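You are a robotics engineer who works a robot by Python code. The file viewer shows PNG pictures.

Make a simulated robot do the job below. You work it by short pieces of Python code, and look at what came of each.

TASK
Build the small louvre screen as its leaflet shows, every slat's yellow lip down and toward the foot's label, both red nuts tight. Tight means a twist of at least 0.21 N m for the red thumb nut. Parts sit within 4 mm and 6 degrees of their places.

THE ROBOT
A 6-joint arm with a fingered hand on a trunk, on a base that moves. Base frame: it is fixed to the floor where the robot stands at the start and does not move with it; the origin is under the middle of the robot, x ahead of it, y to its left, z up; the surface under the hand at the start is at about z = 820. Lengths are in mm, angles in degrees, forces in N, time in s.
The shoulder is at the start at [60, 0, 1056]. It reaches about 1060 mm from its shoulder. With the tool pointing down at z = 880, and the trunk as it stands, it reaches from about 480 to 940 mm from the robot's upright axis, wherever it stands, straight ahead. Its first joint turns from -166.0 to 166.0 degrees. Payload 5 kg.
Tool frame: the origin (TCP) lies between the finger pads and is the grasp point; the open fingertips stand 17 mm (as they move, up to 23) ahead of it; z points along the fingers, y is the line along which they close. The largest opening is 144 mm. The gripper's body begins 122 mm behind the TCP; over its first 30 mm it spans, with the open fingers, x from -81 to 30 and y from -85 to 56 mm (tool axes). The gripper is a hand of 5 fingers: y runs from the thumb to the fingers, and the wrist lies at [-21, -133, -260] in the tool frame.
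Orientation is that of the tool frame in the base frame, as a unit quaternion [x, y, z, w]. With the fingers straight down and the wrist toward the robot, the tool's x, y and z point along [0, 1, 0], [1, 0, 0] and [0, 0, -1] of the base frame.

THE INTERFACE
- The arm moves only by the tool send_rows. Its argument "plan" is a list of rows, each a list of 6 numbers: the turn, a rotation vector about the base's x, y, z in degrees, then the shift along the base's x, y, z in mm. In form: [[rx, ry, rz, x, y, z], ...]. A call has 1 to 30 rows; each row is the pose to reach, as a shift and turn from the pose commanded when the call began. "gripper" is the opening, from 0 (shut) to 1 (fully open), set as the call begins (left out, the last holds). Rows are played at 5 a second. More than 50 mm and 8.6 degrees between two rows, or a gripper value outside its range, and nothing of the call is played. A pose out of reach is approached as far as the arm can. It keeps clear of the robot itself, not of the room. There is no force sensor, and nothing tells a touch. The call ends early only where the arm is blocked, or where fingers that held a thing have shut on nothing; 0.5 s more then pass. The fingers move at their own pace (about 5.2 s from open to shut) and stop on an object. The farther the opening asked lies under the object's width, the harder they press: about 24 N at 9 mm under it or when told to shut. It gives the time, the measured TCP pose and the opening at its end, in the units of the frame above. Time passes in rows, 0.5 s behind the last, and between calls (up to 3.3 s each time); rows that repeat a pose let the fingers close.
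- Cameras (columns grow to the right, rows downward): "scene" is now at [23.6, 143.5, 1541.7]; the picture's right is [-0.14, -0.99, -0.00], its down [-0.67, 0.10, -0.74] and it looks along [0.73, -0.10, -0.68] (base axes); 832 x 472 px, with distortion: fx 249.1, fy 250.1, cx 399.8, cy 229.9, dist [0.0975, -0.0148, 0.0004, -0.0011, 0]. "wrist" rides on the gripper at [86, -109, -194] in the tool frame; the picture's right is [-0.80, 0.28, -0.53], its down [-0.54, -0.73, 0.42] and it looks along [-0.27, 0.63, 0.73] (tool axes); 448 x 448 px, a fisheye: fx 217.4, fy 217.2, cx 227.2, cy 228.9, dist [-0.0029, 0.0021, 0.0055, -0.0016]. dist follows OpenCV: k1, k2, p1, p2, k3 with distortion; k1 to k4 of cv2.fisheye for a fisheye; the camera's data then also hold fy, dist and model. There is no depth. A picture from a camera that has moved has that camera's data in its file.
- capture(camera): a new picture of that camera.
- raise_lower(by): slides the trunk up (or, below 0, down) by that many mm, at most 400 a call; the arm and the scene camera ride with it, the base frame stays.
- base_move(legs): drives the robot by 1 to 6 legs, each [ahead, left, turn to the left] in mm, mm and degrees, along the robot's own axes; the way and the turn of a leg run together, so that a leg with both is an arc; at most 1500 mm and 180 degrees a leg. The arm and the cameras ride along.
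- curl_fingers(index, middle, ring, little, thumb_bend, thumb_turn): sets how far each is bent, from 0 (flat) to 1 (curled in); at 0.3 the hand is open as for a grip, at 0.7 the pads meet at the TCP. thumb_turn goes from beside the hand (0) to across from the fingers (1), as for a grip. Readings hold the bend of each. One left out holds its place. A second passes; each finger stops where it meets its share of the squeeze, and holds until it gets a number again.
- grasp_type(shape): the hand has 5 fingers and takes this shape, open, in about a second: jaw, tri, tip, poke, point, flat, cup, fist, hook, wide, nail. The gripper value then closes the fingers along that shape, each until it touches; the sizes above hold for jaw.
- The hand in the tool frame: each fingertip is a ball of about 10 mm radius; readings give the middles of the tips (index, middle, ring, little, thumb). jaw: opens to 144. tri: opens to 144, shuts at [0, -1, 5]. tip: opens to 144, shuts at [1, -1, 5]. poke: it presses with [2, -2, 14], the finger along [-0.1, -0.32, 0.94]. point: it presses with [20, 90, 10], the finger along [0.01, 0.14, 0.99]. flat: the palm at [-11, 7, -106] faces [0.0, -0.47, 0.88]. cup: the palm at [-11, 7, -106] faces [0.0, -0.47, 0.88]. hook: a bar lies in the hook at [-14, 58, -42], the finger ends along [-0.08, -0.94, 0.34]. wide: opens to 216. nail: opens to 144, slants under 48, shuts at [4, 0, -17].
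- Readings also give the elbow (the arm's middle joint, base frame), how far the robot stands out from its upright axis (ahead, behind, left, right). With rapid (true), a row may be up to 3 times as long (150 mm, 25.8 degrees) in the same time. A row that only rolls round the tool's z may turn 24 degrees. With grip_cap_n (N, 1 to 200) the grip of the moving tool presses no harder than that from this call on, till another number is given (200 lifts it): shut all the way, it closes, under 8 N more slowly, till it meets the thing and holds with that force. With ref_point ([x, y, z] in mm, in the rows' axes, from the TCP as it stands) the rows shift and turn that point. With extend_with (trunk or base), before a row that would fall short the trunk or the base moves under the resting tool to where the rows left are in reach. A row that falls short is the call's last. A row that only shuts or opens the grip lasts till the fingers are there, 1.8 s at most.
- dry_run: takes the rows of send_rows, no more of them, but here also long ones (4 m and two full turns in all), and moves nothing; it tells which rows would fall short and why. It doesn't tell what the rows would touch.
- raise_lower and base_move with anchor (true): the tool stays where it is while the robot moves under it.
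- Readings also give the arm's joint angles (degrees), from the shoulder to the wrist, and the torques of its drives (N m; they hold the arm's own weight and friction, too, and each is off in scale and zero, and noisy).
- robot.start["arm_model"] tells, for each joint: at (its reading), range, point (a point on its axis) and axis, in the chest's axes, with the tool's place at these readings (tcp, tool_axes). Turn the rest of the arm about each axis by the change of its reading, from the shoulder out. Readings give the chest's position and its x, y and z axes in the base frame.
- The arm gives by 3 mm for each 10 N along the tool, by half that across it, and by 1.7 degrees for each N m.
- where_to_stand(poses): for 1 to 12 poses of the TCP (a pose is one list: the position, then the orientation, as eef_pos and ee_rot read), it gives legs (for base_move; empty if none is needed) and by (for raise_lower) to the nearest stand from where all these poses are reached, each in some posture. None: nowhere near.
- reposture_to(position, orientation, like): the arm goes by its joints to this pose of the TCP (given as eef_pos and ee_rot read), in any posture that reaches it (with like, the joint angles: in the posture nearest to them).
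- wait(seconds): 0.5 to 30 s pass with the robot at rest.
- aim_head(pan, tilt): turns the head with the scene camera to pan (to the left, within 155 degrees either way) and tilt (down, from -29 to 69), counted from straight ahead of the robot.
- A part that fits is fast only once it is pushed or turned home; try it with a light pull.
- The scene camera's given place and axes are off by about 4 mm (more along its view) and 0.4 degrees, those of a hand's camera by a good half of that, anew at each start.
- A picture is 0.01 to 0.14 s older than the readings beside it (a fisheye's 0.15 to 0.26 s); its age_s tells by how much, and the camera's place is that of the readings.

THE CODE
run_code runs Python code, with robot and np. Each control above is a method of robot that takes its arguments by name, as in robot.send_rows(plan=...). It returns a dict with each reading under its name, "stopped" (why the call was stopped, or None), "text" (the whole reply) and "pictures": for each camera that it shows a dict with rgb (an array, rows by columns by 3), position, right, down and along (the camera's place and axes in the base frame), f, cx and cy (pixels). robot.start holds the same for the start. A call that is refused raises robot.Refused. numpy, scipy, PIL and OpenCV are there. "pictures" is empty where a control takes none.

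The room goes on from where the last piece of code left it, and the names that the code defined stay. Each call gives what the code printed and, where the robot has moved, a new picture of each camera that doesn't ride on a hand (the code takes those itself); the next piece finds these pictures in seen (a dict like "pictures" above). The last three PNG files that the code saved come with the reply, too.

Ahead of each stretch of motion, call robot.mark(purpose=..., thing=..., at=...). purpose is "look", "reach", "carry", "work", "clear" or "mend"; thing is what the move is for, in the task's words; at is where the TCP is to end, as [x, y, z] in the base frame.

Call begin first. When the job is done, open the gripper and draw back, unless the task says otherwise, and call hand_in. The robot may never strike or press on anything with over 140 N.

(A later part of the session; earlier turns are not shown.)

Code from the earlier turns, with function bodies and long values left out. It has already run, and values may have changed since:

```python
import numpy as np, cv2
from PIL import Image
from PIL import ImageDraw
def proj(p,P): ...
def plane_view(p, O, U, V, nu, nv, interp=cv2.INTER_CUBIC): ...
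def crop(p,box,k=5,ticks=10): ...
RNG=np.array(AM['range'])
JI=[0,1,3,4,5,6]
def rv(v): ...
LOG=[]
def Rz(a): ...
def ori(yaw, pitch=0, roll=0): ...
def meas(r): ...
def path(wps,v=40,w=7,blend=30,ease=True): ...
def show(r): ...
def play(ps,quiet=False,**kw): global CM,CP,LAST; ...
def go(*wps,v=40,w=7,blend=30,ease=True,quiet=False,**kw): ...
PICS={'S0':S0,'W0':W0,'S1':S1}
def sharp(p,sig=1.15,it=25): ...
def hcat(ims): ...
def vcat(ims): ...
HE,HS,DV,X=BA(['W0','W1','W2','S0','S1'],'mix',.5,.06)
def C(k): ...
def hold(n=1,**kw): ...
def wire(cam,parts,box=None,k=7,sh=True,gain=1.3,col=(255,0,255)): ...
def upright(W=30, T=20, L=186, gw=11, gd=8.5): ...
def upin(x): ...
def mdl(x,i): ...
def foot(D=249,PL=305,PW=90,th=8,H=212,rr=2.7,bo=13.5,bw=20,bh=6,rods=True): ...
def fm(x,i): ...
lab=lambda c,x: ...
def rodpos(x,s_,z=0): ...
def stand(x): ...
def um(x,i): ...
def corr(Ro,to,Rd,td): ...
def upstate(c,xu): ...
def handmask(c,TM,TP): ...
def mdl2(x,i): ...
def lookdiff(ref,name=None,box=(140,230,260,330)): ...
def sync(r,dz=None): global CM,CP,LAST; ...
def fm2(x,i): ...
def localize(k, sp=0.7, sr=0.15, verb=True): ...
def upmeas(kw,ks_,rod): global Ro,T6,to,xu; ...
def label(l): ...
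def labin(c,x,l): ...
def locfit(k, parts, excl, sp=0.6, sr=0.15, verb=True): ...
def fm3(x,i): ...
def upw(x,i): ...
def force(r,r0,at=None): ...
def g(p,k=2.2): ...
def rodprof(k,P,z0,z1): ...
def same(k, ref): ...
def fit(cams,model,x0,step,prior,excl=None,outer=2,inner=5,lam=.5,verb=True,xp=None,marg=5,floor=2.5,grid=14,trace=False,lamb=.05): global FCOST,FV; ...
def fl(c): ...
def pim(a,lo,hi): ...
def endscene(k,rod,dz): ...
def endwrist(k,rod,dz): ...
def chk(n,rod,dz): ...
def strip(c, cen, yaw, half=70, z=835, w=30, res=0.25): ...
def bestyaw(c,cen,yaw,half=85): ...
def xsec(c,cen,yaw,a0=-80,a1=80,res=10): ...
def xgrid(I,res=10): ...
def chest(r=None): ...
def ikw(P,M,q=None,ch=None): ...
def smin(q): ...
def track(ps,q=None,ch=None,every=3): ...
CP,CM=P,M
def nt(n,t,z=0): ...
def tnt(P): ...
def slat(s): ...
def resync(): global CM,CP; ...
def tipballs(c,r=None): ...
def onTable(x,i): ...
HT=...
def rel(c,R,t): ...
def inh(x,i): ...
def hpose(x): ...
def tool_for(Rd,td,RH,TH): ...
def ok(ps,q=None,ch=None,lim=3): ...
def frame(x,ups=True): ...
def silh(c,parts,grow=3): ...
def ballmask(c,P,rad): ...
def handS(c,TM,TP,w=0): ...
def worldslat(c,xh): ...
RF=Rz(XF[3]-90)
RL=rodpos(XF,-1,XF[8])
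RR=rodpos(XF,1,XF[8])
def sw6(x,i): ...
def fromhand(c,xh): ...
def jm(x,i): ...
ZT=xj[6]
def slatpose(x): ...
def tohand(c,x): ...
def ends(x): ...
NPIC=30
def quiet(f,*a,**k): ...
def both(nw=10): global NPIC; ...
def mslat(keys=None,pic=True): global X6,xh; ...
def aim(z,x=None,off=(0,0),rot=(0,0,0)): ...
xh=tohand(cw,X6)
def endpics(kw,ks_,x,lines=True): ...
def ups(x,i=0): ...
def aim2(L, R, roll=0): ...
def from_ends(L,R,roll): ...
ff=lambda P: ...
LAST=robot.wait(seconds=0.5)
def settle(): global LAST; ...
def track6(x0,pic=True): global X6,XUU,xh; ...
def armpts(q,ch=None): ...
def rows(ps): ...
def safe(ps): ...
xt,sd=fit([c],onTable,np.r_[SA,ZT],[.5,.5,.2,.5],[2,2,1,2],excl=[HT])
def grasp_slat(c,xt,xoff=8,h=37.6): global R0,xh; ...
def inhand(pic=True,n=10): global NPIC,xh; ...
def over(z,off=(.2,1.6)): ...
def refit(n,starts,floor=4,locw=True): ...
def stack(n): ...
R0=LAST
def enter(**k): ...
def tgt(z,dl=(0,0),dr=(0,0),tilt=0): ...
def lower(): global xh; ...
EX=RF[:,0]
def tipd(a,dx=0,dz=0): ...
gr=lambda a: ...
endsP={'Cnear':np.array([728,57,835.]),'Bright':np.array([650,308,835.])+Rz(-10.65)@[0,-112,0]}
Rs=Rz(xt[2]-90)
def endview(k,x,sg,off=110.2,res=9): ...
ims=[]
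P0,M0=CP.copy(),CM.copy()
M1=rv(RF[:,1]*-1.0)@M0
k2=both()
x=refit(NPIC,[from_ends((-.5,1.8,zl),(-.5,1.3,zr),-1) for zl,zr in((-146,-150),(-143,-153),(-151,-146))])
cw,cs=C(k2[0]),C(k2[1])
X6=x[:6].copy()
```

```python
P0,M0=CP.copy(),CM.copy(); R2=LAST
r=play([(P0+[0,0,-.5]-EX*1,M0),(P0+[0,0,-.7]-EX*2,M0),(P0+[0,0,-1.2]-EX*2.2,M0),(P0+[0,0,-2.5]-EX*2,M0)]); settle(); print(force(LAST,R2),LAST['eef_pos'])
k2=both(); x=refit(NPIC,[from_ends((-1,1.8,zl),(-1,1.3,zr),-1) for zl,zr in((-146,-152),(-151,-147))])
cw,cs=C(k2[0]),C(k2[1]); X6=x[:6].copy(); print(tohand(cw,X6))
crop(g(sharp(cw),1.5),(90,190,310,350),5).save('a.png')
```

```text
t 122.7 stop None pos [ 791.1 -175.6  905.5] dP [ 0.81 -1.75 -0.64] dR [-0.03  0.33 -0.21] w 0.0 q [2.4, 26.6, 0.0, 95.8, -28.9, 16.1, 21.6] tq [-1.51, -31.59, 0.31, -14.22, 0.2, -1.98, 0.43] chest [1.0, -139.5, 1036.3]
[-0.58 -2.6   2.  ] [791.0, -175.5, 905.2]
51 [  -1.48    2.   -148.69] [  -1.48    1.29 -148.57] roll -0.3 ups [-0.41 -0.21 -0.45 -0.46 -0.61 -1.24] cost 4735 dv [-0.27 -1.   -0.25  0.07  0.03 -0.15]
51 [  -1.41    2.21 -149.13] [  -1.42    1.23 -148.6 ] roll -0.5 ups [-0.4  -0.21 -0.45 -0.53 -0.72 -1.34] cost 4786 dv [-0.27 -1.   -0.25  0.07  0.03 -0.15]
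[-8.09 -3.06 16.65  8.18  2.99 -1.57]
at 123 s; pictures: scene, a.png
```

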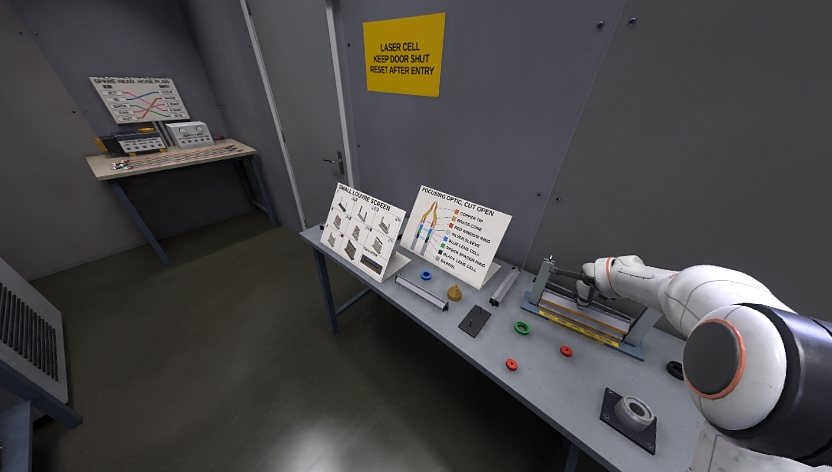

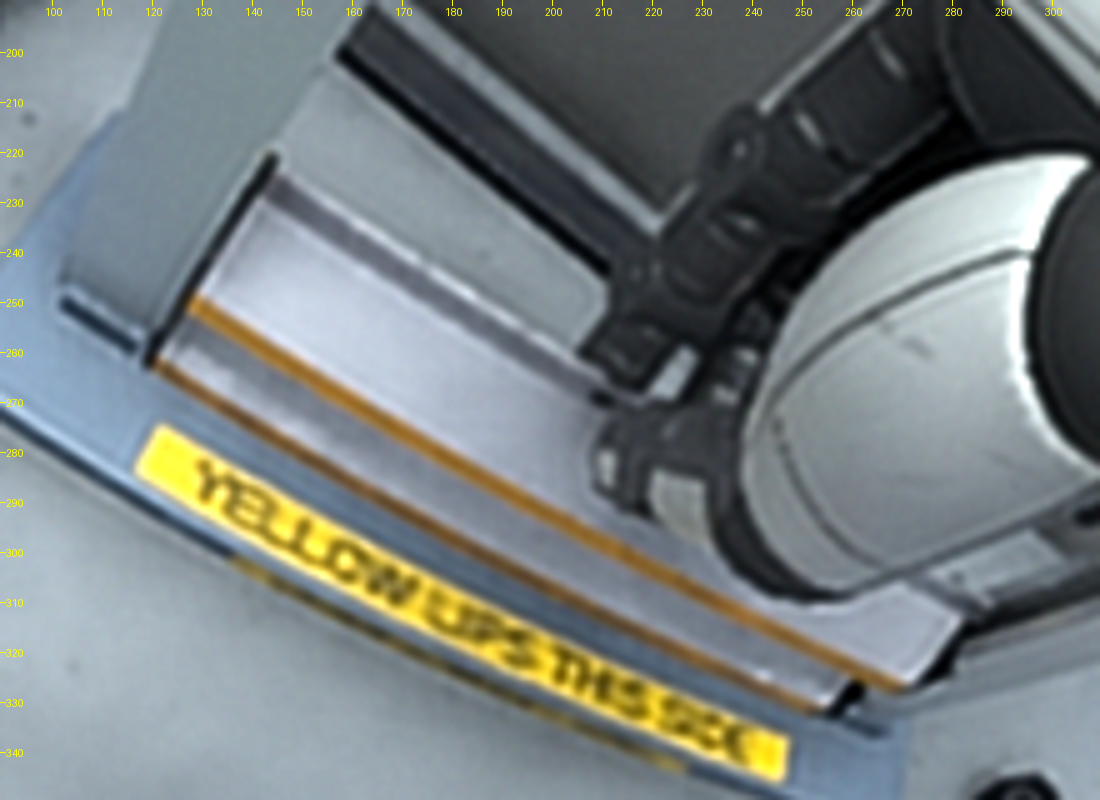

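```python
P0,M0=CP.copy(),CM.copy(); R3=LAST
robot.mark(purpose='carry',thing='slat',at=[790,-175,895])
r=play([(P0+[0,0,-1.5]+EX*.8,M0),(P0+[0,0,-3.5]+EX*1.5,M0),(P0+[0,0,-6]+EX*1.5,M0),(P0+[0,0,-8.5]+EX*1.5,M0)]); F=force(LAST,R3); print(F)
if F[2]<2.5: r=play([(P0+[0,0,-10.5]+EX*1.5,M0),(P0+[0,0,-12.5]+EX*1.5,M0)])
settle(); print(force(LAST,R3),LAST['eef_pos'])
k2=both(); x=refit(NPIC,[from_ends((-1,1.8,zl),(-1,1.3,zr),-1) for zl,zr in((-158,-158),(-161,-161))])
cw,cs=C(k2[0]),C(k2[1]); X6=x[:6].copy(); print(tohand(cw,X6))
hcat([wire(cw,sw6(X6,0)[1:]+stack(1)[:1],box=(90,190,310,350),k=5)]).save('a.png')
```

```text
t 124.3 stop None pos [ 790.5 -176.   897.8] dP [ 0.36 -0.65  0.16] dR [-0.03  0.33 -0.21] w 0.0 q [2.5, 27.3, 0.0, 96.1, -29.8, 15.1, 23.1] tq [0.34, -31.64, -0.03, -14.15, -0.12, -1.72, 0.17] chest [1.1, -139.2, 1036.3]
[-0.03  3.63  0.66]
t 124.9 stop None pos [ 790.7 -174.9  895.4] dP [0.56 0.45 1.76] dR [-0.13  0.09 -0.14] w 0.0 q [2.5, 27.5, 0.0, 96.2, -30.4, 14.7, 24.0] tq [-0.09, -28.72, 0.07, -12.34, -0.09, -1.42, 0.18] chest [0.7, -139.2, 1036.4]
[-0.52  2.87  4.43] [790.8, -174.9, 895.4]
52 [  -1.11    2.76 -160.08] [  -1.12    0.89 -158.99] roll -1.4 ups [-0.6  -0.28 -0.69 -0.21 -0.16 -1.33] cost 5249 dv [ 0.57 -1.44 -0.76  0.06  0.1  -0.21]
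52 [  -1.04    3.1  -160.74] [  -1.06    0.77 -158.93] roll -1.6 ups [-0.59 -0.28 -0.61 -0.24 -0.16 -1.34] cost 5213 dv [ 0.57 -1.44 -0.76  0.06  0.1  -0.21]
[-8.33 -2.84 17.25  9.55  2.53 -1.26]
at 125 s; pictures: scene, a.png
```

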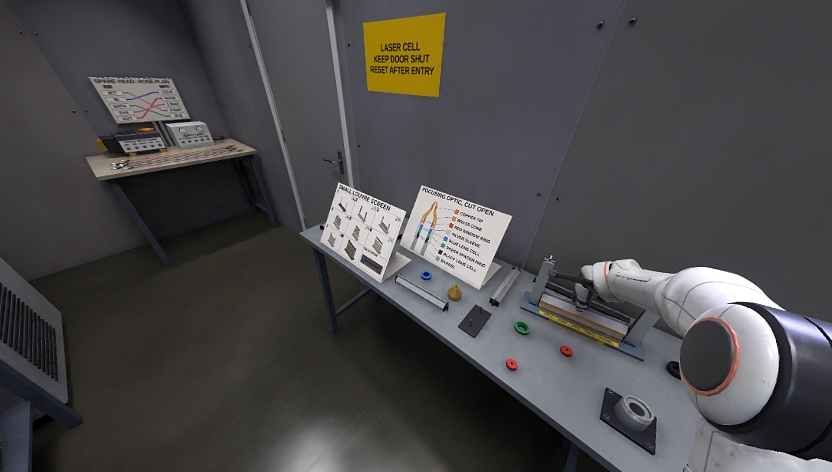

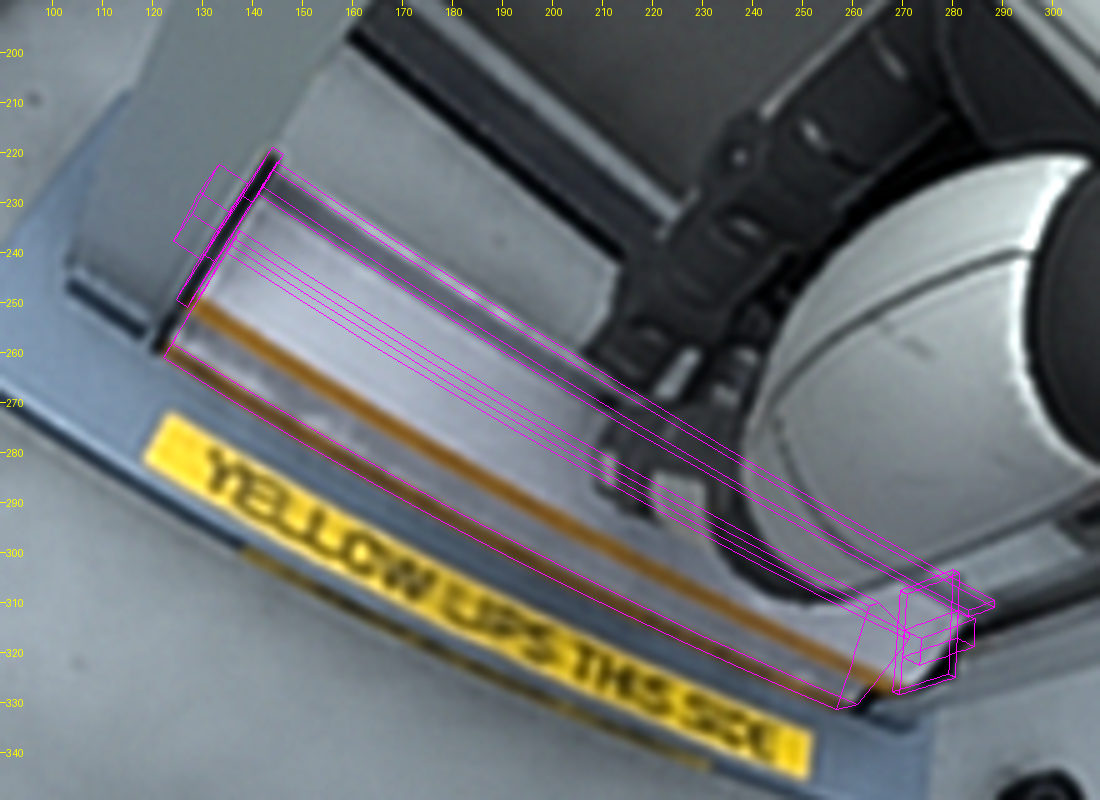

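```python
print(RNG, JI)
def stand(x,y,h,z): return (np.array([x+1,y+.5,z]),Rz(h))
PB=np.array([650,308,859.3]); MB=ori(169.35-360,4)
for z in(1035,1110,1180):
  for n,t in((100,100),(100,200),(100,300),(100,400),(30,200),(30,300),(30,400)):
    b=nt(n,t); q,e=ikw(PB,MB,np.array([10,46.4,0,64.6,-41.3,138.7,150.]),stand(b[0],b[1],0,z)); print(z,n,t,b[:2].round(),q.round(),round(e,1),round(smin(q)))
```

```text
[[-164.  164.]
 [ -84.  118.]
 [   0.    0.]
 [   2.  147.]
 [-164.  164.]
 [-164.  164.]
 [-172.  172.]] [0, 1, 3, 4, 5, 6]
1035 100 100 [121.  73.] [-20.  45.   0.  72. -23. 124. 165.] 0.0 60
1035 100 200 [146. 170.] [-12.  37.   0.  86. -25. 118. 159.] 0.0 70
1035 100 300 [170. 267.] [ -3.  31.   0.  95. -29. 116. 153.] 0.0 76
1035 100 400 [194. 364.] [  7.  28.   0.  99. -35. 114. 145.] 0.0 79
1035 30 200 [ 78. 187.] [-10.  47.   0.  68. -34. 131. 152.] 0.0 53
1035 30 300 [102. 284.] [ -1.  41.   0.  78. -36. 126. 146.] 0.0 61
1035 30 400 [127. 381.] [  7.  38.   0.  83. -41. 124. 140.] 0.0 64
1110 100 100 [121.  73.] [-20.  51.   0.  73. -18. 114. 168.] 0.0 63
1110 100 200 [146. 170.] [-12.  43.   0.  87. -20. 108. 163.] 0.0 73
1110 100 300 [170. 267.] [ -3.  38.   0.  96. -24. 105. 157.] 0.0 79
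1110 100 400 [194. 364.] [  7.  35.   0. 100. -29. 103. 151.] 0.0 82
1110 30 200 [ 78. 187.] [-10.  53.   0.  69. -27. 120. 157.] 0.0 57
1110 30 300 [102. 284.] [ -1.  47.   0.  79. -30. 115. 152.] 0.0 65
1110 30 400 [127. 381.] [  7.  44.   0.  84. -35. 113. 146.] 0.0 68
1180 100 100 [121.  73.] [-20.  57.   0.  72. -14. 106. 170.] 0.0 63
1180 100 200 [146. 170.] [-12.  50.   0.  86. -16. 100. 165.] 0.0 73
1180 100 300 [170. 267.] [ -3.  46.   0.  95. -20.  96. 160.] 0.0 78
1180 100 400 [194. 364.] [  7.  43.   0.  99. -25.  94. 154.] 0.0 81
1180 30 200 [ 78. 187.] [-10.  59.   0.  68. -23. 112. 160.] 0.0 58
1180 30 300 [102. 284.] [ -1.  54.   0.  78. -26. 107. 155.] 0.0 65
1180 30 400 [127. 381.] [  7.  51.   0.  83. -31. 104. 149.] 0.0 69
at 125 s; pictures: none, as the robot has not moved
```

```python
NS=2; XSTACK=-1.1
P0=CP.copy()
ps=path([(P0+[0,0,40],None),([786,-180,1085],ori(-6,4)),([640,-110,1090],ori(-100,4)),([504,-2,1040],MB)],v=40,w=8,blend=30)
ok(ps)
robot.mark(purpose='clear',thing='slat',at=[786,-180,1085])
hold(1,gripper=0.16)
n=[i for i,(P,M) in enumerate(ps) if P[2]>1070][0]+1; print(n,len(ps))
print(robot.dry_run(plan=rows(ps[:30]))['text'])
```

```text
plan n 29 err 661.9 smin 15 dq 232 margin 0 end [ -72.  118.    0.    2. -141.  138. -172.]
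Traceback (most recent call last):
  File "code101", line 4, in <module>
    ok(ps)
    ~~^^^^
  File "code64", line 9, in ok
    assert worst<.5 and mg>lim-1 and dq<35,'bad plan'
           ^^^^^^^^^^^^^^^^^^^^^^^^^^^^^^^
AssertionError: bad plan
at 125 s; pictures: none, as the robot has not moved
```

```python
qs=track(ps,every=1)
for P,M,r in LOG[-18:-8]: print(P,r['joint angles'],r['robot x, y, heading'])
```

```text
0 [ 790. -175.  914.] [  3.  26.   0.  95. -27.  16.  20.] err 0.0 dq 4.0 smin 24
1 [ 790. -176.  954.] [  3.  24.   0.  93. -20.  22.  10.] err 0.0 dq 10.0 smin 32
2 [ 789. -177.  993.] [  3.  22.   0.  89. -16.  30.   1.] err 0.0 dq 8.0 smin 43
3 [ 787. -178. 1033.] [  4.  21.   0.  84. -14.  37.  -5.] err 0.0 dq 8.0 smin 54
4 [ 785. -179. 1070.] [  5.  21.   0.  79. -14.  45.  -9.] err 0.0 dq 7.0 smin 64
5 [ 777. -176. 1085.] [  3.  19.   0.  79. -21.  48.   1.] err 0.0 dq 10.0 smin 65
6 [ 765. -170. 1086.] [  0.  17.   0.  82. -32.  50.  16.] err 0.0 dq 15.0 smin 65
7 [ 752. -164. 1086.] [ -3.  16.   0.  83. -41.  55.  28.] err 0.0 dq 13.0 smin 67
8 [ 740. -158. 1087.] [ -5.  16.   0.  83. -49.  61.  38.] err 0.0 dq 10.0 smin 69
9 [ 728. -152. 1087.] [ -8.  16.   0.  83. -56.  69.  46.] err 0.0 dq 8.0 smin 70
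10 [ 715. -146. 1087.] [-10.  17.   0.  82. -61.  77.  52.] err 0.0 dq 8.0 smin 70
11 [ 703. -140. 1088.] [-12.  18.   0.  80. -66.  85.  57.] err 0.0 dq 8.0 smin 69
12 [ 690. -134. 1088.] [-14.  20.   0.  78. -70.  94.  61.] err 0.0 dq 9.0 smin 67
13 [ 678. -128. 1089.] [-15.  22.   0.  75. -73. 103.  63.] err 0.0 dq 9.0 smin 65
14 [ 666. -122. 1089.] [-16.  24.   0.  72. -77. 112.  65.] err 0.0 dq 9.0 smin 61
15 [ 653. -116. 1090.] [-17.  26.   0.  69. -81. 121.  66.] err 0.0 dq 9.0 smin 56
16 [ 641. -110. 1089.] [-17.  28.   0.  66. -85. 131.  66.] err 0.0 dq 10.0 smin 50
17 [ 629. -101. 1086.] [-18.  30.   0.  64. -89. 141.  66.] err 0.0 dq 10.0 smin 42
18 [ 617.  -91. 1081.] [-18.  32.   0.  61. -94. 151.  65.] err 0.0 dq 11.0 smin 32
19 [ 605.  -82. 1077.] [ -18.   34.    0.   59. -102.  164.   60.] err 2.2 dq 13.0 smin 19
20 [ 593.  -72. 1073.] [ -24.  118.    0.    2. -104.  108. -172.] err 592.0 dq 232.0 smin 15
21 [ 581.  -63. 1068.] [ -39.  118.    0.    2. -150.  135. -172.] err 551.1 dq 46.0 smin 15
22 [ 569.  -53. 1064.] [ -47.  118.    0.    2. -119.  120. -172.] err 581.6 dq 31.0 smin 15
23 [ 557.  -44. 1059.] [ -53.  118.    0.    2. -140.  132. -172.] err 585.7 dq 21.0 smin 15
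24 [ 545.  -34. 1055.] [ -58.  118.    0.    2. -131.  129. -172.] err 605.9 dq 9.0 smin 15
25 [ 533.  -25. 1051.] [ -62.  118.    0.    2. -138.  133. -172.] err 619.2 dq 7.0 smin 15
26 [ 521.  -15. 1046.] [ -66.  118.    0.    2. -138.  135. -172.] err 634.8 dq 4.0 smin 15
27 [ 509.   -6. 1042.] [ -69.  118.    0.    2. -141.  138. -172.] err 649.2 dq 4.0 smin 15
28 [ 504.   -2. 1040.] [ -72.  118.    0.    2. -141.  138. -172.] err 661.9 dq 3.0 smin 15
[ 791.34 -155.34  882.5 ] [-0.1, 29.0, 0.0, 95.6, -41.2, 16.8, 36.0] [-0.7, -139.9, 0.1]
[ 791.34 -155.34  873.5 ] [-0.1, 29.7, 0.0, 95.8, -43.3, 15.9, 38.6] [-0.7, -139.9, 0.1]
[ 791.34 -155.34  873.5 ] [-0.1, 29.7, 0.0, 95.8, -43.6, 16.0, 38.9] [-0.7, -139.9, 0.1]
[590.37 -86.04 884.5 ] [-3.1, 47.1, 0.0, 64.1, -41.6, 138.7, 143.4] [-0.7, -139.9, 0.1]
[589.37 -84.39 859.35] [-3.3, 48.3, 0.0, 65.6, -38.1, 133.6, 146.4] [-0.7, -139.9, 0.1]
[589.37 -84.39 859.35] [-3.3, 48.3, 0.0, 65.6, -38.0, 133.5, 146.4] [-0.7, -139.9, 0.1]
[589.37 -84.39 889.35] [-3.2, 46.4, 0.0, 64.6, -41.3, 138.7, 143.7] [-0.7, -139.9, 0.1]
[ 790.23 -178.38 1063.12] [4.4, 19.1, 0.0, 83.7, -13.4, 37.9, -3.4] [-0.7, -139.9, 0.1]
[ 790.37 -177.45 1052.71] [4.1, 19.1, 0.0, 85.5, -13.3, 35.2, -1.9] [-0.7, -139.9, 0.1]
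[ 789.89 -177.88 1039.61] [4.4, 19.5, 0.0, 86.7, -11.9, 33.2, -2.8] [-0.7, -139.9, 0.1]
at 125 s; pictures: none, as the robot has not moved
```

```python
ps=path([(P0+[0,0,40],None),([786,-180,1060],ori(-6,4)),([690,-150,1060],ori(-35,4)),([520,-70,985],ori(-100,4)),([504,-2,930],MB)],v=40,w=8,blend=30)
qs=track(ps,every=2); print(len(ps))
```

```text
0 [ 790. -175.  913.] [  3.  26.   0.  96. -27.  16.  20.] err 0.0 dq 4.0 smin 24
2 [ 788. -177.  991.] [  4.  22.   0.  89. -15.  30.   1.] err 0.0 dq 9.0 smin 43
4 [ 777. -177. 1056.] [  4.  20.   0.  83. -15.  43.  -5.] err 0.0 dq 5.0 smin 61
6 [ 728. -162. 1060.] [ -2.  12.   0.  92. -38.  47.  28.] err 0.0 dq 15.0 smin 62
8 [ 679. -145. 1055.] [ -8.   8.   0.  98. -55.  59.  51.] err 0.0 dq 10.0 smin 73
10 [ 638. -126. 1037.] [-15.   8.   0. 101. -64.  74.  67.] err 0.0 dq 7.0 smin 81
12 [ 598. -106. 1019.] [-20.  10.   0. 101. -69.  89.  78.] err 0.0 dq 7.0 smin 83
14 [ 557.  -87. 1001.] [-23.  12.   0. 101. -70. 102.  87.] err 0.0 dq 6.0 smin 82
16 [522. -69. 985.] [-25.  15.   0.  99. -69. 113.  96.] err 0.0 dq 5.0 smin 79
18 [517. -57. 975.] [-24.  21.   0.  93. -68. 124. 101.] err 0.0 dq 5.0 smin 70
20 [514. -45. 965.] [-22.  26.   0.  87. -65. 133. 107.] err 0.0 dq 4.0 smin 61
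22 [511. -34. 956.] [-20.  30.   0.  83. -61. 138. 116.] err 0.0 dq 5.0 smin 55
24 [509. -22. 946.] [-17.  32.   0.  80. -53. 139. 127.] err 0.0 dq 6.0 smin 53
26 [506. -10. 937.] [-14.  32.   0.  81. -41. 136. 143.] err 0.0 dq 8.0 smin 58
28 [504.  -2. 930.] [-12.  32.   0.  83. -32. 130. 154.] err 0.0 dq 3.0 smin 63
29
at 125 s; pictures: none, as the robot has not moved
```

```python
safe(ps)
robot.mark(purpose='clear',thing='slat',at=[504,-2,930])
hold(1,gripper=0.16)
play(ps)
robot.mark(purpose='reach',thing='slat',at=[650,308,884])
r=robot.base_move(legs=[[147,310,0]]); sync(r); SREF=None; print(r['robot x, y, heading'])
settle(); kw,ks_=both(12); c=C(kw)
xt,sd=fit([c],onTable,[650,308,169.35,ZT],[.5,.5,.2,.5],[3,3,1,2],excl=[HT])
wire(c,onTable(xt,0),k=5).save('a.png')
cs=C(ks_); crop(g(cs,1.4),(230,130,560,360),4,20).save('b.png')
```

```text
plan n 29 err 0.0 smin 24 dq 17 margin 18 end [-12.  32.   0.  83. -32. 130. 154.]
t 126.9 stop None pos [ 790.1 -174.3  893.8] dP [-0.04  1.05  0.16] dR [-0.2   0.34 -0.15] w 23.6 q [2.4, 27.7, 0.0, 96.2, -31.1, 14.6, 24.7] tq [0.34, -32.92, 0.02, -14.57, -0.12, -1.79, 0.25] chest [1.1, -139.3, 1036.3]
t 133.2 stop None pos [503.6  -1.  930.2] dP [-0.4  1.   0.2] dR [-0.21  0.09 -0.3 ] w 23.6 q [-12.2, 31.9, 0.0, 82.6, -31.9, 130.4, 154.4] tq [-0.17, -29.66, -0.02, -10.4, 0.85, 2.29, 0.06] chest [0.8, -138.8, 1036.3]
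t 135.4 stop None pos [651.5 314.7 929. ] dP [0. 0. 0.] dR [0. 0. 0.] w 23.6 q [-12.1, 31.7, 0.0, 82.9, -32.0, 130.4, 154.3] tq [0.56, -29.67, 0.01, -10.41, 0.99, 2.1, 0.19] chest [149.7, 177.4, 1036.3]
[147.1, 172.9, -0.0]
x [647.59 306.33 169.   820.66] 
sd [0.05 0.05 0.02 0.13] 
last 0.05 cost 1295.3 [2.5]
at 136 s; pictures: scene, a.png, b.png
```

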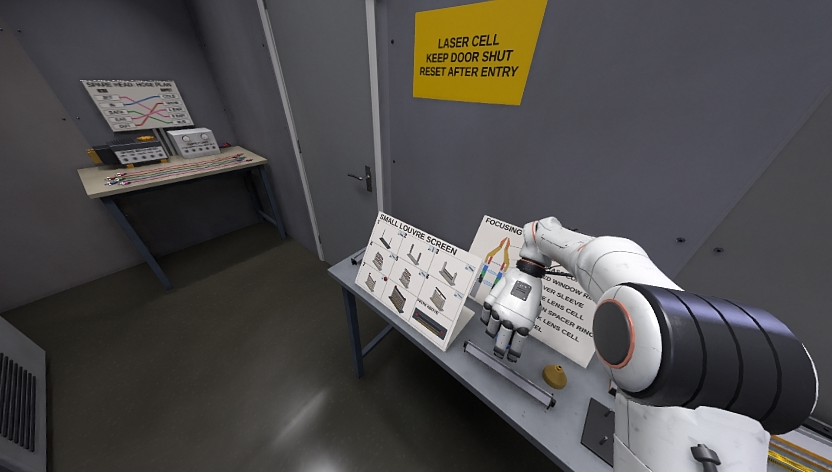

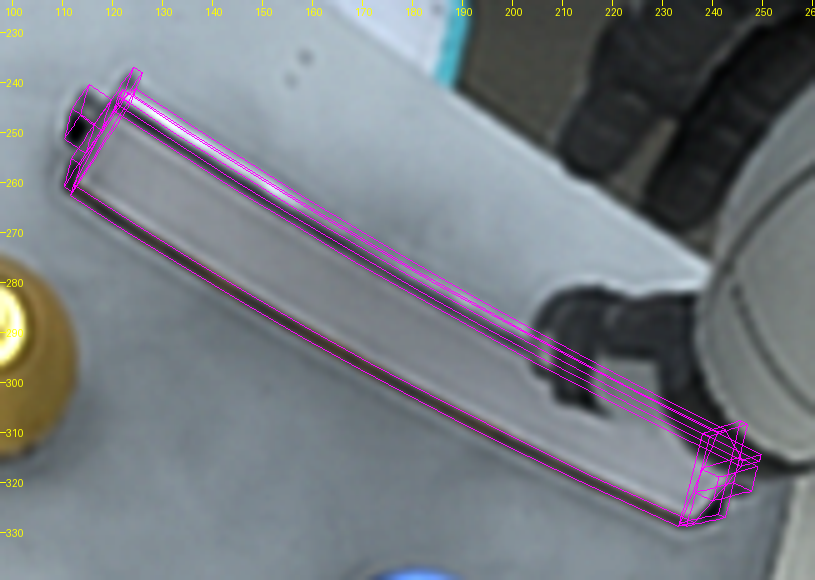

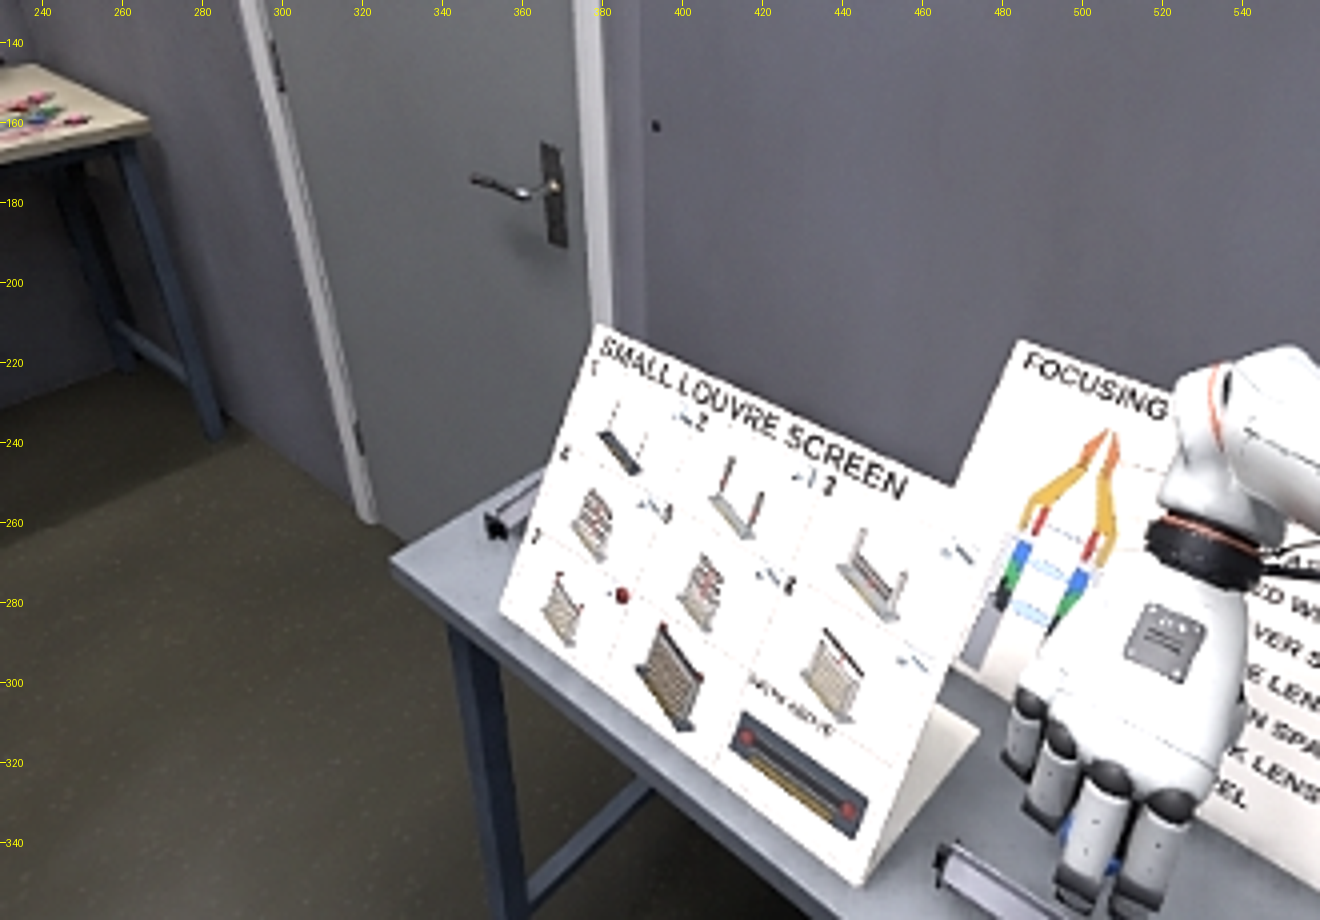

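```python
sync(LAST); print(c['TP'],DV.get(kw))
xt[3]=821.1
robot.mark(purpose='reach',thing='slat',at=[649,314,859])
grasp_slat(c,xt,xoff=8)
robot.mark(purpose='carry',thing='slat',at=[790,-178,918])
go((CP+[0,0,20],None),(CP+[0,0,85],None),v=22); settle(); inhand()
```

```text
t 135.9 stop None pos [651.5 314.5 928.7] dP [0. 0. 0.] dR [0. 0. 0.] w 23.6 q [-12.2, 31.8, 0.0, 82.7, -31.9, 130.3, 154.4] tq [0.52, -29.91, 0.16, -11.07, 1.06, 2.19, 0.13] chest [147.9, 176.0, 1036.4]
[652.21 313.27 929.4 ] [ 1.17 -1.27  0.27 -0.41  0.01 -0.17]
t 138.8 stop None pos [644.8 299.3 859.6] dP [ 0.03 -0.53  1.59] dR [-0.05  0.17  0.08] w 23.6 q [-10.8, 35.3, 0.0, 88.0, -25.2, 117.7, 158.3] tq [-0.48, -30.37, -0.19, -9.87, 0.97, 2.44, 0.2] chest [148.0, 175.9, 1036.4]
t 140.7 stop None pos [644.9 301.1 860. ] dP [0.13 1.27 1.99] dR [0.11 0.16 0.07] w 0.0 q [-10.8, 35.2, 0.0, 88.0, -25.2, 117.8, 158.2] tq [0.28, -29.74, 0.06, -9.89, 0.84, 2.12, 0.22] chest [147.9, 175.9, 1036.4]
[[11.8, 9.5, 4.7], [-12.8, 8.4, 4.9], [-34.1, -10.5, -86.2], [-51.0, -9.7, -96.4], [-0.4, -8.1, 4.5]] [-0.62  0.4   1.03]
t 142.1 stop None pos [646.2 300.1 945.4] dP [1.43 0.27 2.39] dR [0.03 0.08 0.17] w 0.0 q [-10.8, 29.7, 0.0, 83.8, -33.9, 132.7, 151.6] tq [0.29, -28.65, -0.13, -10.93, 0.91, 2.34, 0.2] chest [147.8, 175.9, 1036.4]
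xh [-8.17 -0.8  17.51  6.1   1.3   0.91] 0.428
at 143 s; pictures: scene, a.png
```

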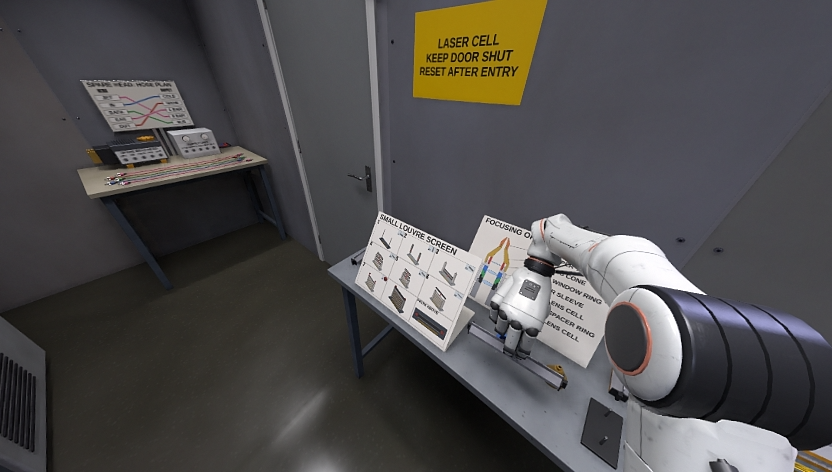

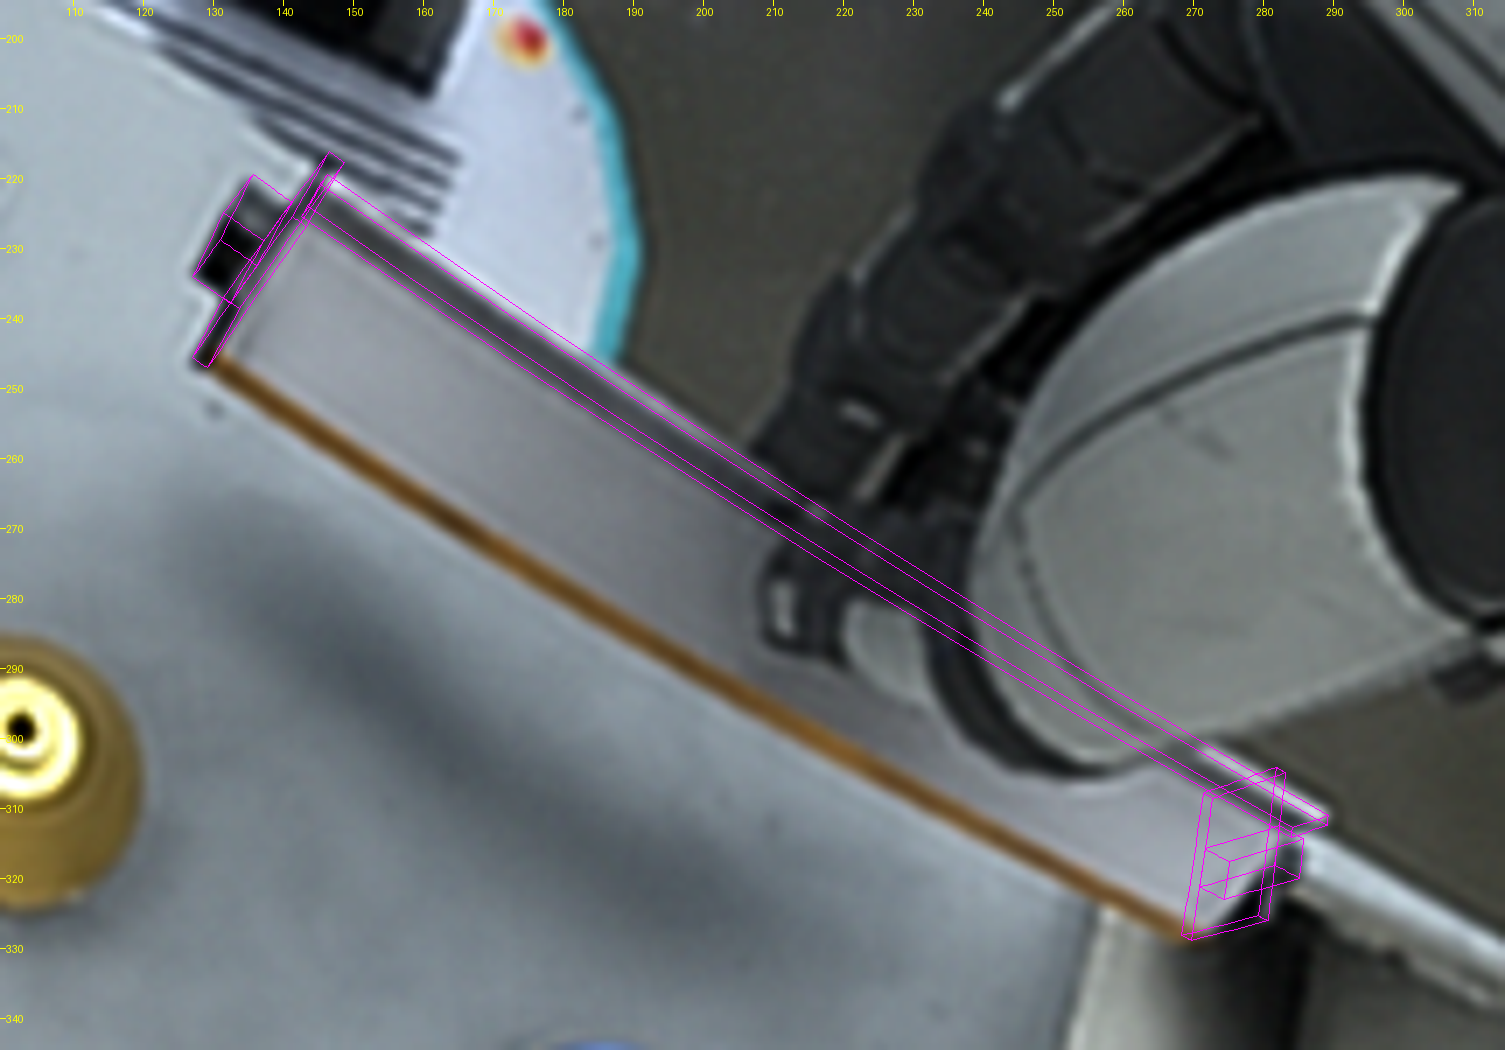

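```python
CP=CP+[0.4,0,1.3]
def drive(*tg,anchor=False):
    # tg: world (x,y,heading) stops; keeps the book of the commanded pose
    global CP,CM,LAST,SREF
    b0=np.array(LAST['robot x, y, heading']); b=b0.copy(); legs=[]
    for t in tg:
        t=np.array(t,float); dh=t[2]-b[2]; d=Rz(b[2]+dh/2).T@np.r_[t[:2]-b[:2],0]/np.sinc(np.radians(dh)/2/np.pi); legs.append([float(d[0]),float(d[1]),float(dh)]); b=t
    r=robot.base_move(legs=legs,**({'anchor':True} if anchor else {})); LAST=r; b1=np.array(r['robot x, y, heading']); SREF=None
    if anchor: CP,CM=meas(r)
    else: R=Rz(b1[2]-b0[2]); CP=np.r_[b1[:2],0]+R@(CP-np.r_[b0[:2],0]); CM=R@CM
    print('base',b1); show(r); return r
Po,Mo=over(34); Pq,Mq=over(8)
sv=CP.copy(); CP=CP+[-147,-313,0]
ps=path([([520,-70,1000],ori(-100,4)),([660,-150,1085],ori(-35,4)),(Po,Mo),(Pq,Mq)],v=40,w=7,blend=20); CP=sv
ok(ps,ch=stand(0,-140,0,1036))
def clearance(ps,x=None):
    # least distance of the held slat from the two rods and uprights
    RH,TH=hpose(xh if x is None else x); out=[]
    for P,M in ps:
        pts=(np.array([[a,b,-2] for a in np.linspace(-118,118,60) for b in(-16,16)])@RH.T+TH)@M.T+P
        d=min(np.hypot(np.maximum(np.linalg.norm(pts[:,:2]-q[:2],axis=1)-r_,0),np.maximum(pts[:,2]-zt,0)).min() for q in(RL,RR) for r_,zt in((2.5,1044),(16,1018))); out.append(round(d))
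    return out
print(clearance(ps))
```

```text
plan n 29 err 0.0 smin 51 dq 14 margin 22 end [  4.  20.   0.  82. -13.  41.  -9.]
[271, 267, 260, 249, 236, 223, 210, 198, 187, 176, 168, 160, 155, 148, 134, 122, 108, 94, 82, 71, 62, 57, 54, 44, 28, 12, 8, 14, 6]
at 143 s; pictures: none, as the robot has not moved
```

```python
drive((0,-140,0))
Po,Mo=over(42)
ps=path([([520,-70,1000],ori(-100,4)),([660,-150,1092],ori(-35,4)),(Po,Mo),(Pq,Mq)],v=40,w=7,blend=20); print(clearance(ps))
play(safe(ps)); settle(); R0=LAST
track6(from_ends((.2,1.6,8),(.2,1.6,8),0)); SREF='S%d'%NPIC; print(DV[SREF])
```

```text
base [   0.7 -133.7    0.1]
t 145.0 stop None pos [499.3 -10.7 944.4] dP [ 0.55 -5.3   0.09] dR [ 0.08 -0.17 -0.03] w 0.0 q [-10.9, 29.6, 0.0, 84.0, -33.6, 132.2, 151.9] tq [0.26, -28.99, 0.03, -11.49, 0.93, 2.39, 0.19] chest [1.7, -132.8, 1036.1]
[272, 267, 258, 247, 234, 220, 208, 196, 185, 175, 167, 160, 154, 147, 133, 120, 106, 92, 80, 70, 62, 59, 57, 44, 27, 15, 15, 13, 6]
plan n 29 err 0.0 smin 51 dq 14 margin 22 end [  5.  20.   0.  82. -12.  41. -10.]
t 151.1 stop None pos [ 788.9 -183.7 1064.7] dP [ 1.16 -6.34  1.41] dR [-0.15  0.36 -0.37] w 0.0 q [5.2, 20.3, 0.0, 81.2, -12.5, 41.6, -10.4] tq [0.74, -32.33, -0.18, -16.22, 0.13, -2.18, 0.14] chest [1.2, -134.0, 1035.8]
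55 [ 6.62  7.09 10.15] [ 6.26 -4.97  5.98] roll -1.8 ups [-0.12  0.14  0.02  0.5  -0.12 -2.48] cost 2858 dv [ 0.39 -1.18 -0.97  0.26 -0.16 -0.05]
xh [-7.68 -1.33 17.66  7.68  2.09  3.64]
[ 0.04 -0.12 -0.2   0.07 -0.03 -0.07]
at 152 s; pictures: scene, b.png
```

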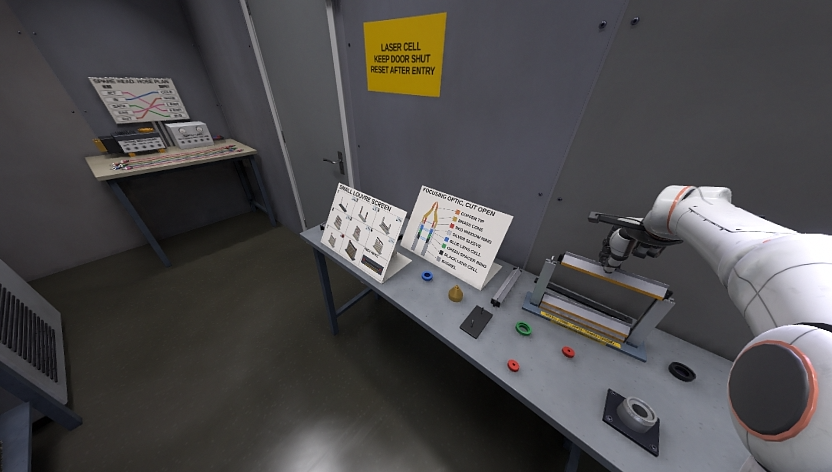

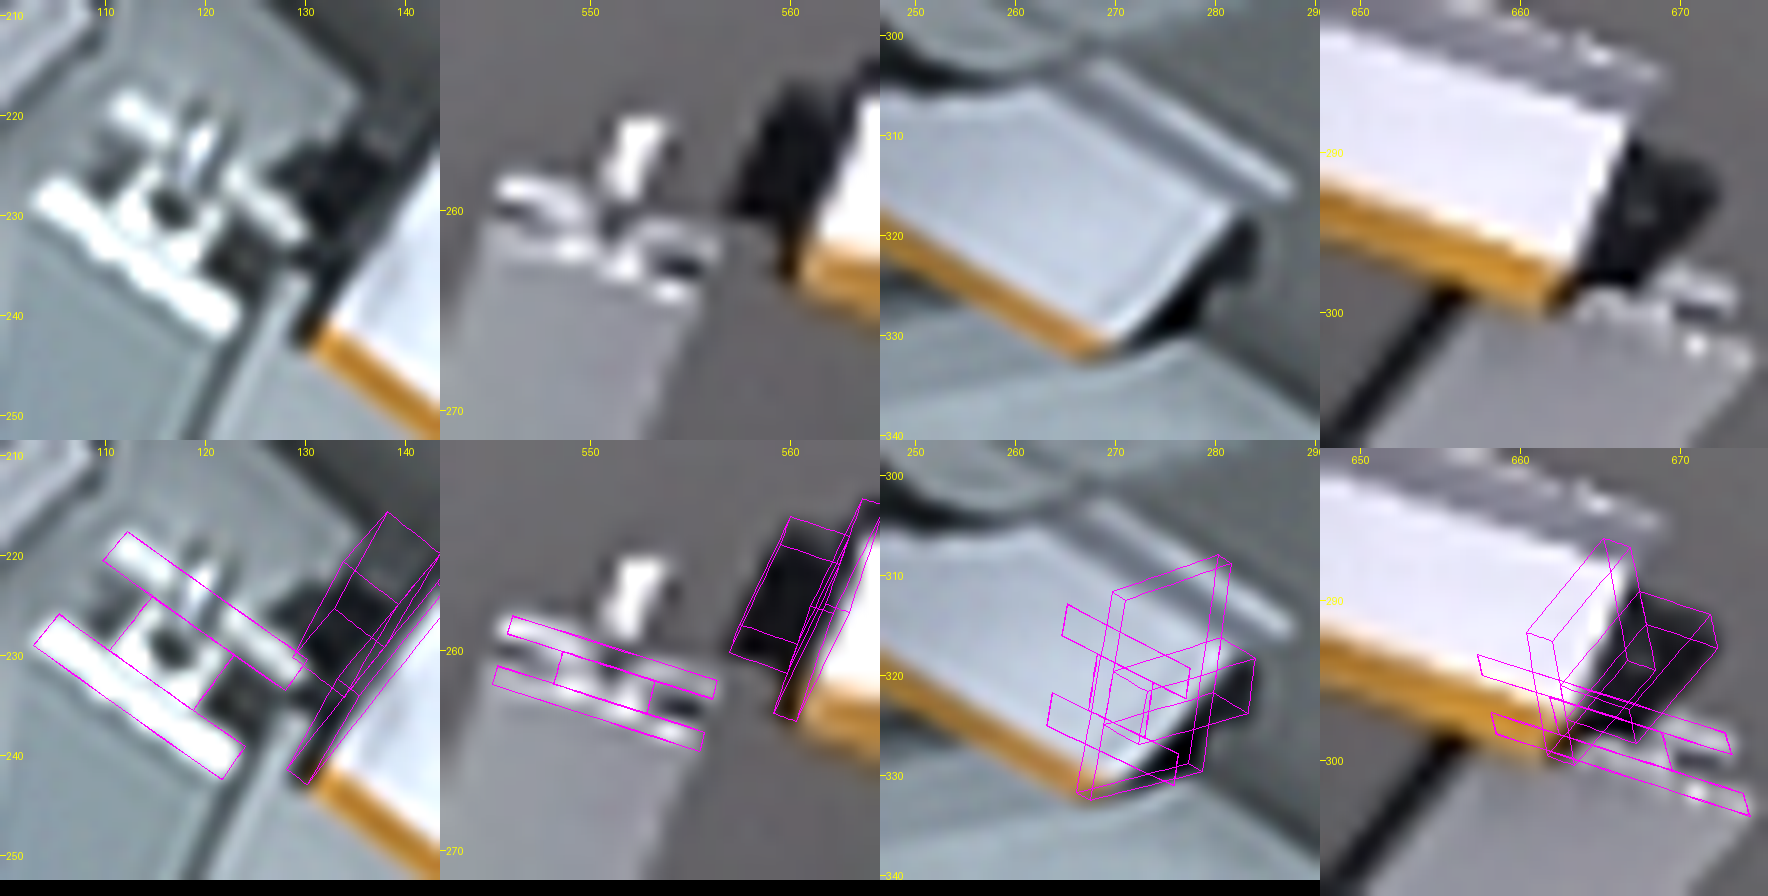

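```python
def resync(dz=0):
    global CP,CM
    CP,CM=meas(LAST); CP=CP+[0,0,dz]
def drive(*tg,anchor=False):
    global CP,CM,LAST,SREF
    b=np.array(LAST['robot x, y, heading']); legs=[]; P0,M0=meas(LAST); c0=chest()
    for t in tg:
        t=np.array(t,float); dh=t[2]-b[2]; d=Rz(b[2]+dh/2).T@np.r_[t[:2]-b[:2],0]/np.sinc(np.radians(dh)/2/np.pi); legs.append([float(d[0]),float(d[1]),float(dh)]); b=t
    r=robot.base_move(legs=legs,**({'anchor':True} if anchor else {})); LAST=r; SREF=None
    CP,CM=meas(r); print('base',r['robot x, y, heading']); show(r); return r
Pn,Mn=aim2((.2,4.2,8.5),(.2,-1,7.5),0)
play([((CP+Pn)/2,CM),(Pn,Mn)]); settle(); R0=LAST; CP=CP+[.7,-5.6,.8]
track6(from_ends((.2,2.5,8),(.2,1,8),0))
```

```text
t 152.5 stop None pos [ 787.8 -176.8 1062.8] dP [ 0.48 -6.28 -0.14] dR [-0.42 -0.1  -0.25] w 0.0 q [4.5, 18.7, 0.0, 84.4, -11.6, 37.0, -10.2] tq [0.09, -31.28, 0.43, -16.76, 0.24, -2.15, 0.21] chest [1.2, -134.0, 1035.8]
56 [-0.02  2.74  8.59] [-0.04  0.23  6.97] roll 0.4 ups [-0.27  0.06 -0.23  0.68  0.32 -1.62] cost 3136 dv [-0.69 -1.07 -0.93  0.17  0.01 -0.12]
xh [-7.82 -1.54 17.21  7.51  2.57  2.92]
at 153 s; pictures: scene, b.png
```

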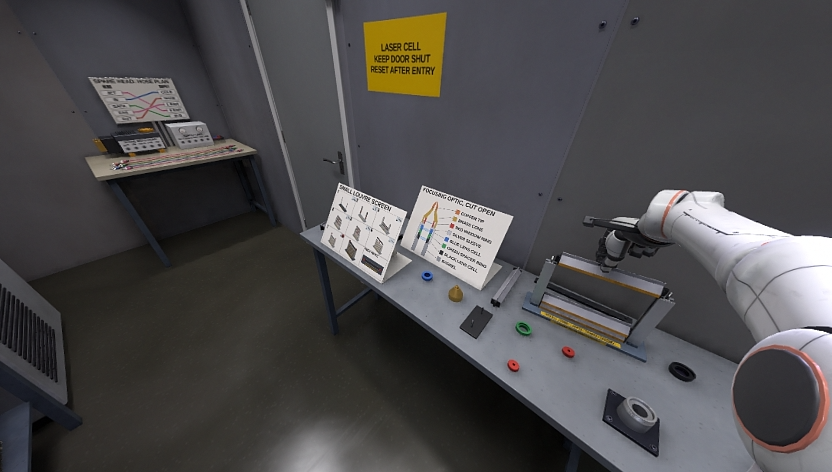

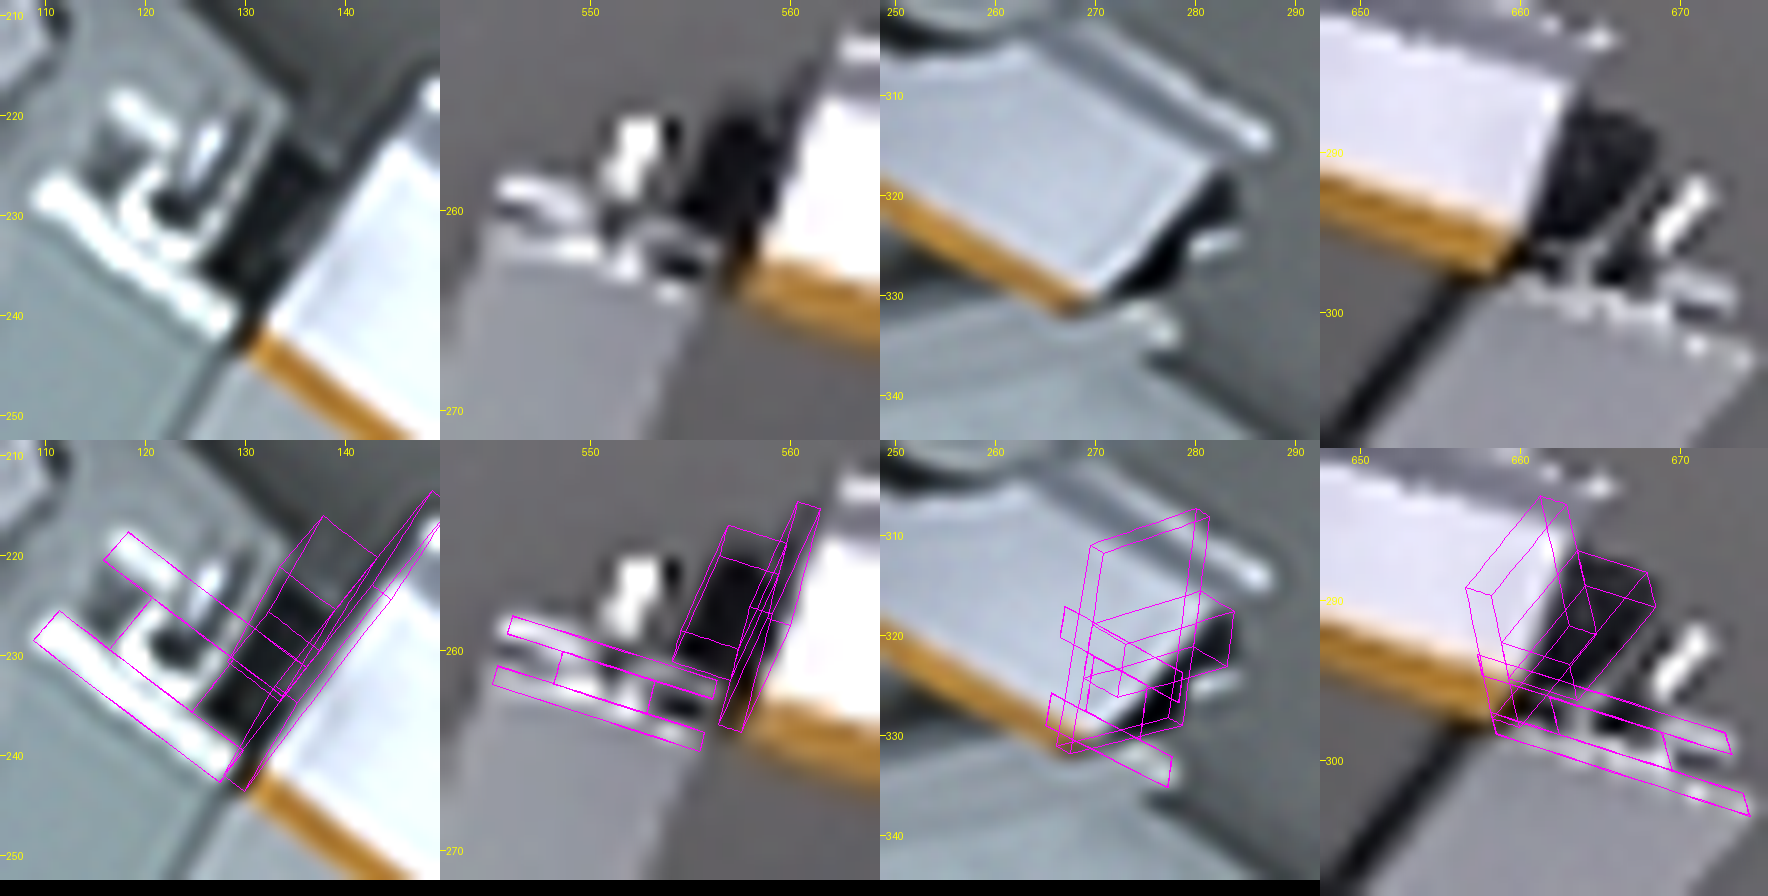

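```python
enter()
```

```text
t 154.3 stop None pos [ 787.5 -176.  1052.4] dP [-0.89  0.24 -1.  ] dR [-0.24  0.1  -0.33] w 0.0 q [4.5, 19.2, 0.0, 84.8, -11.1, 36.4, -10.9] tq [0.4, -31.57, 0.34, -16.33, 0.21, -2.18, 0.23] chest [1.2, -134.0, 1035.8]
[-0.53  0.05  1.03]
57 [ 0.33  1.28 -3.22] [ 0.33  2.44 -2.64] roll -0.1 ups [-0.19  0.01  0.02  0.7   0.34 -1.49] cost 2877 dv [-0.01 -1.42 -0.67  0.14  0.12 -0.13]
xh [-7.88 -1.32 17.84  7.42  2.28  2.41]
at 155 s; pictures: scene, b.png
```

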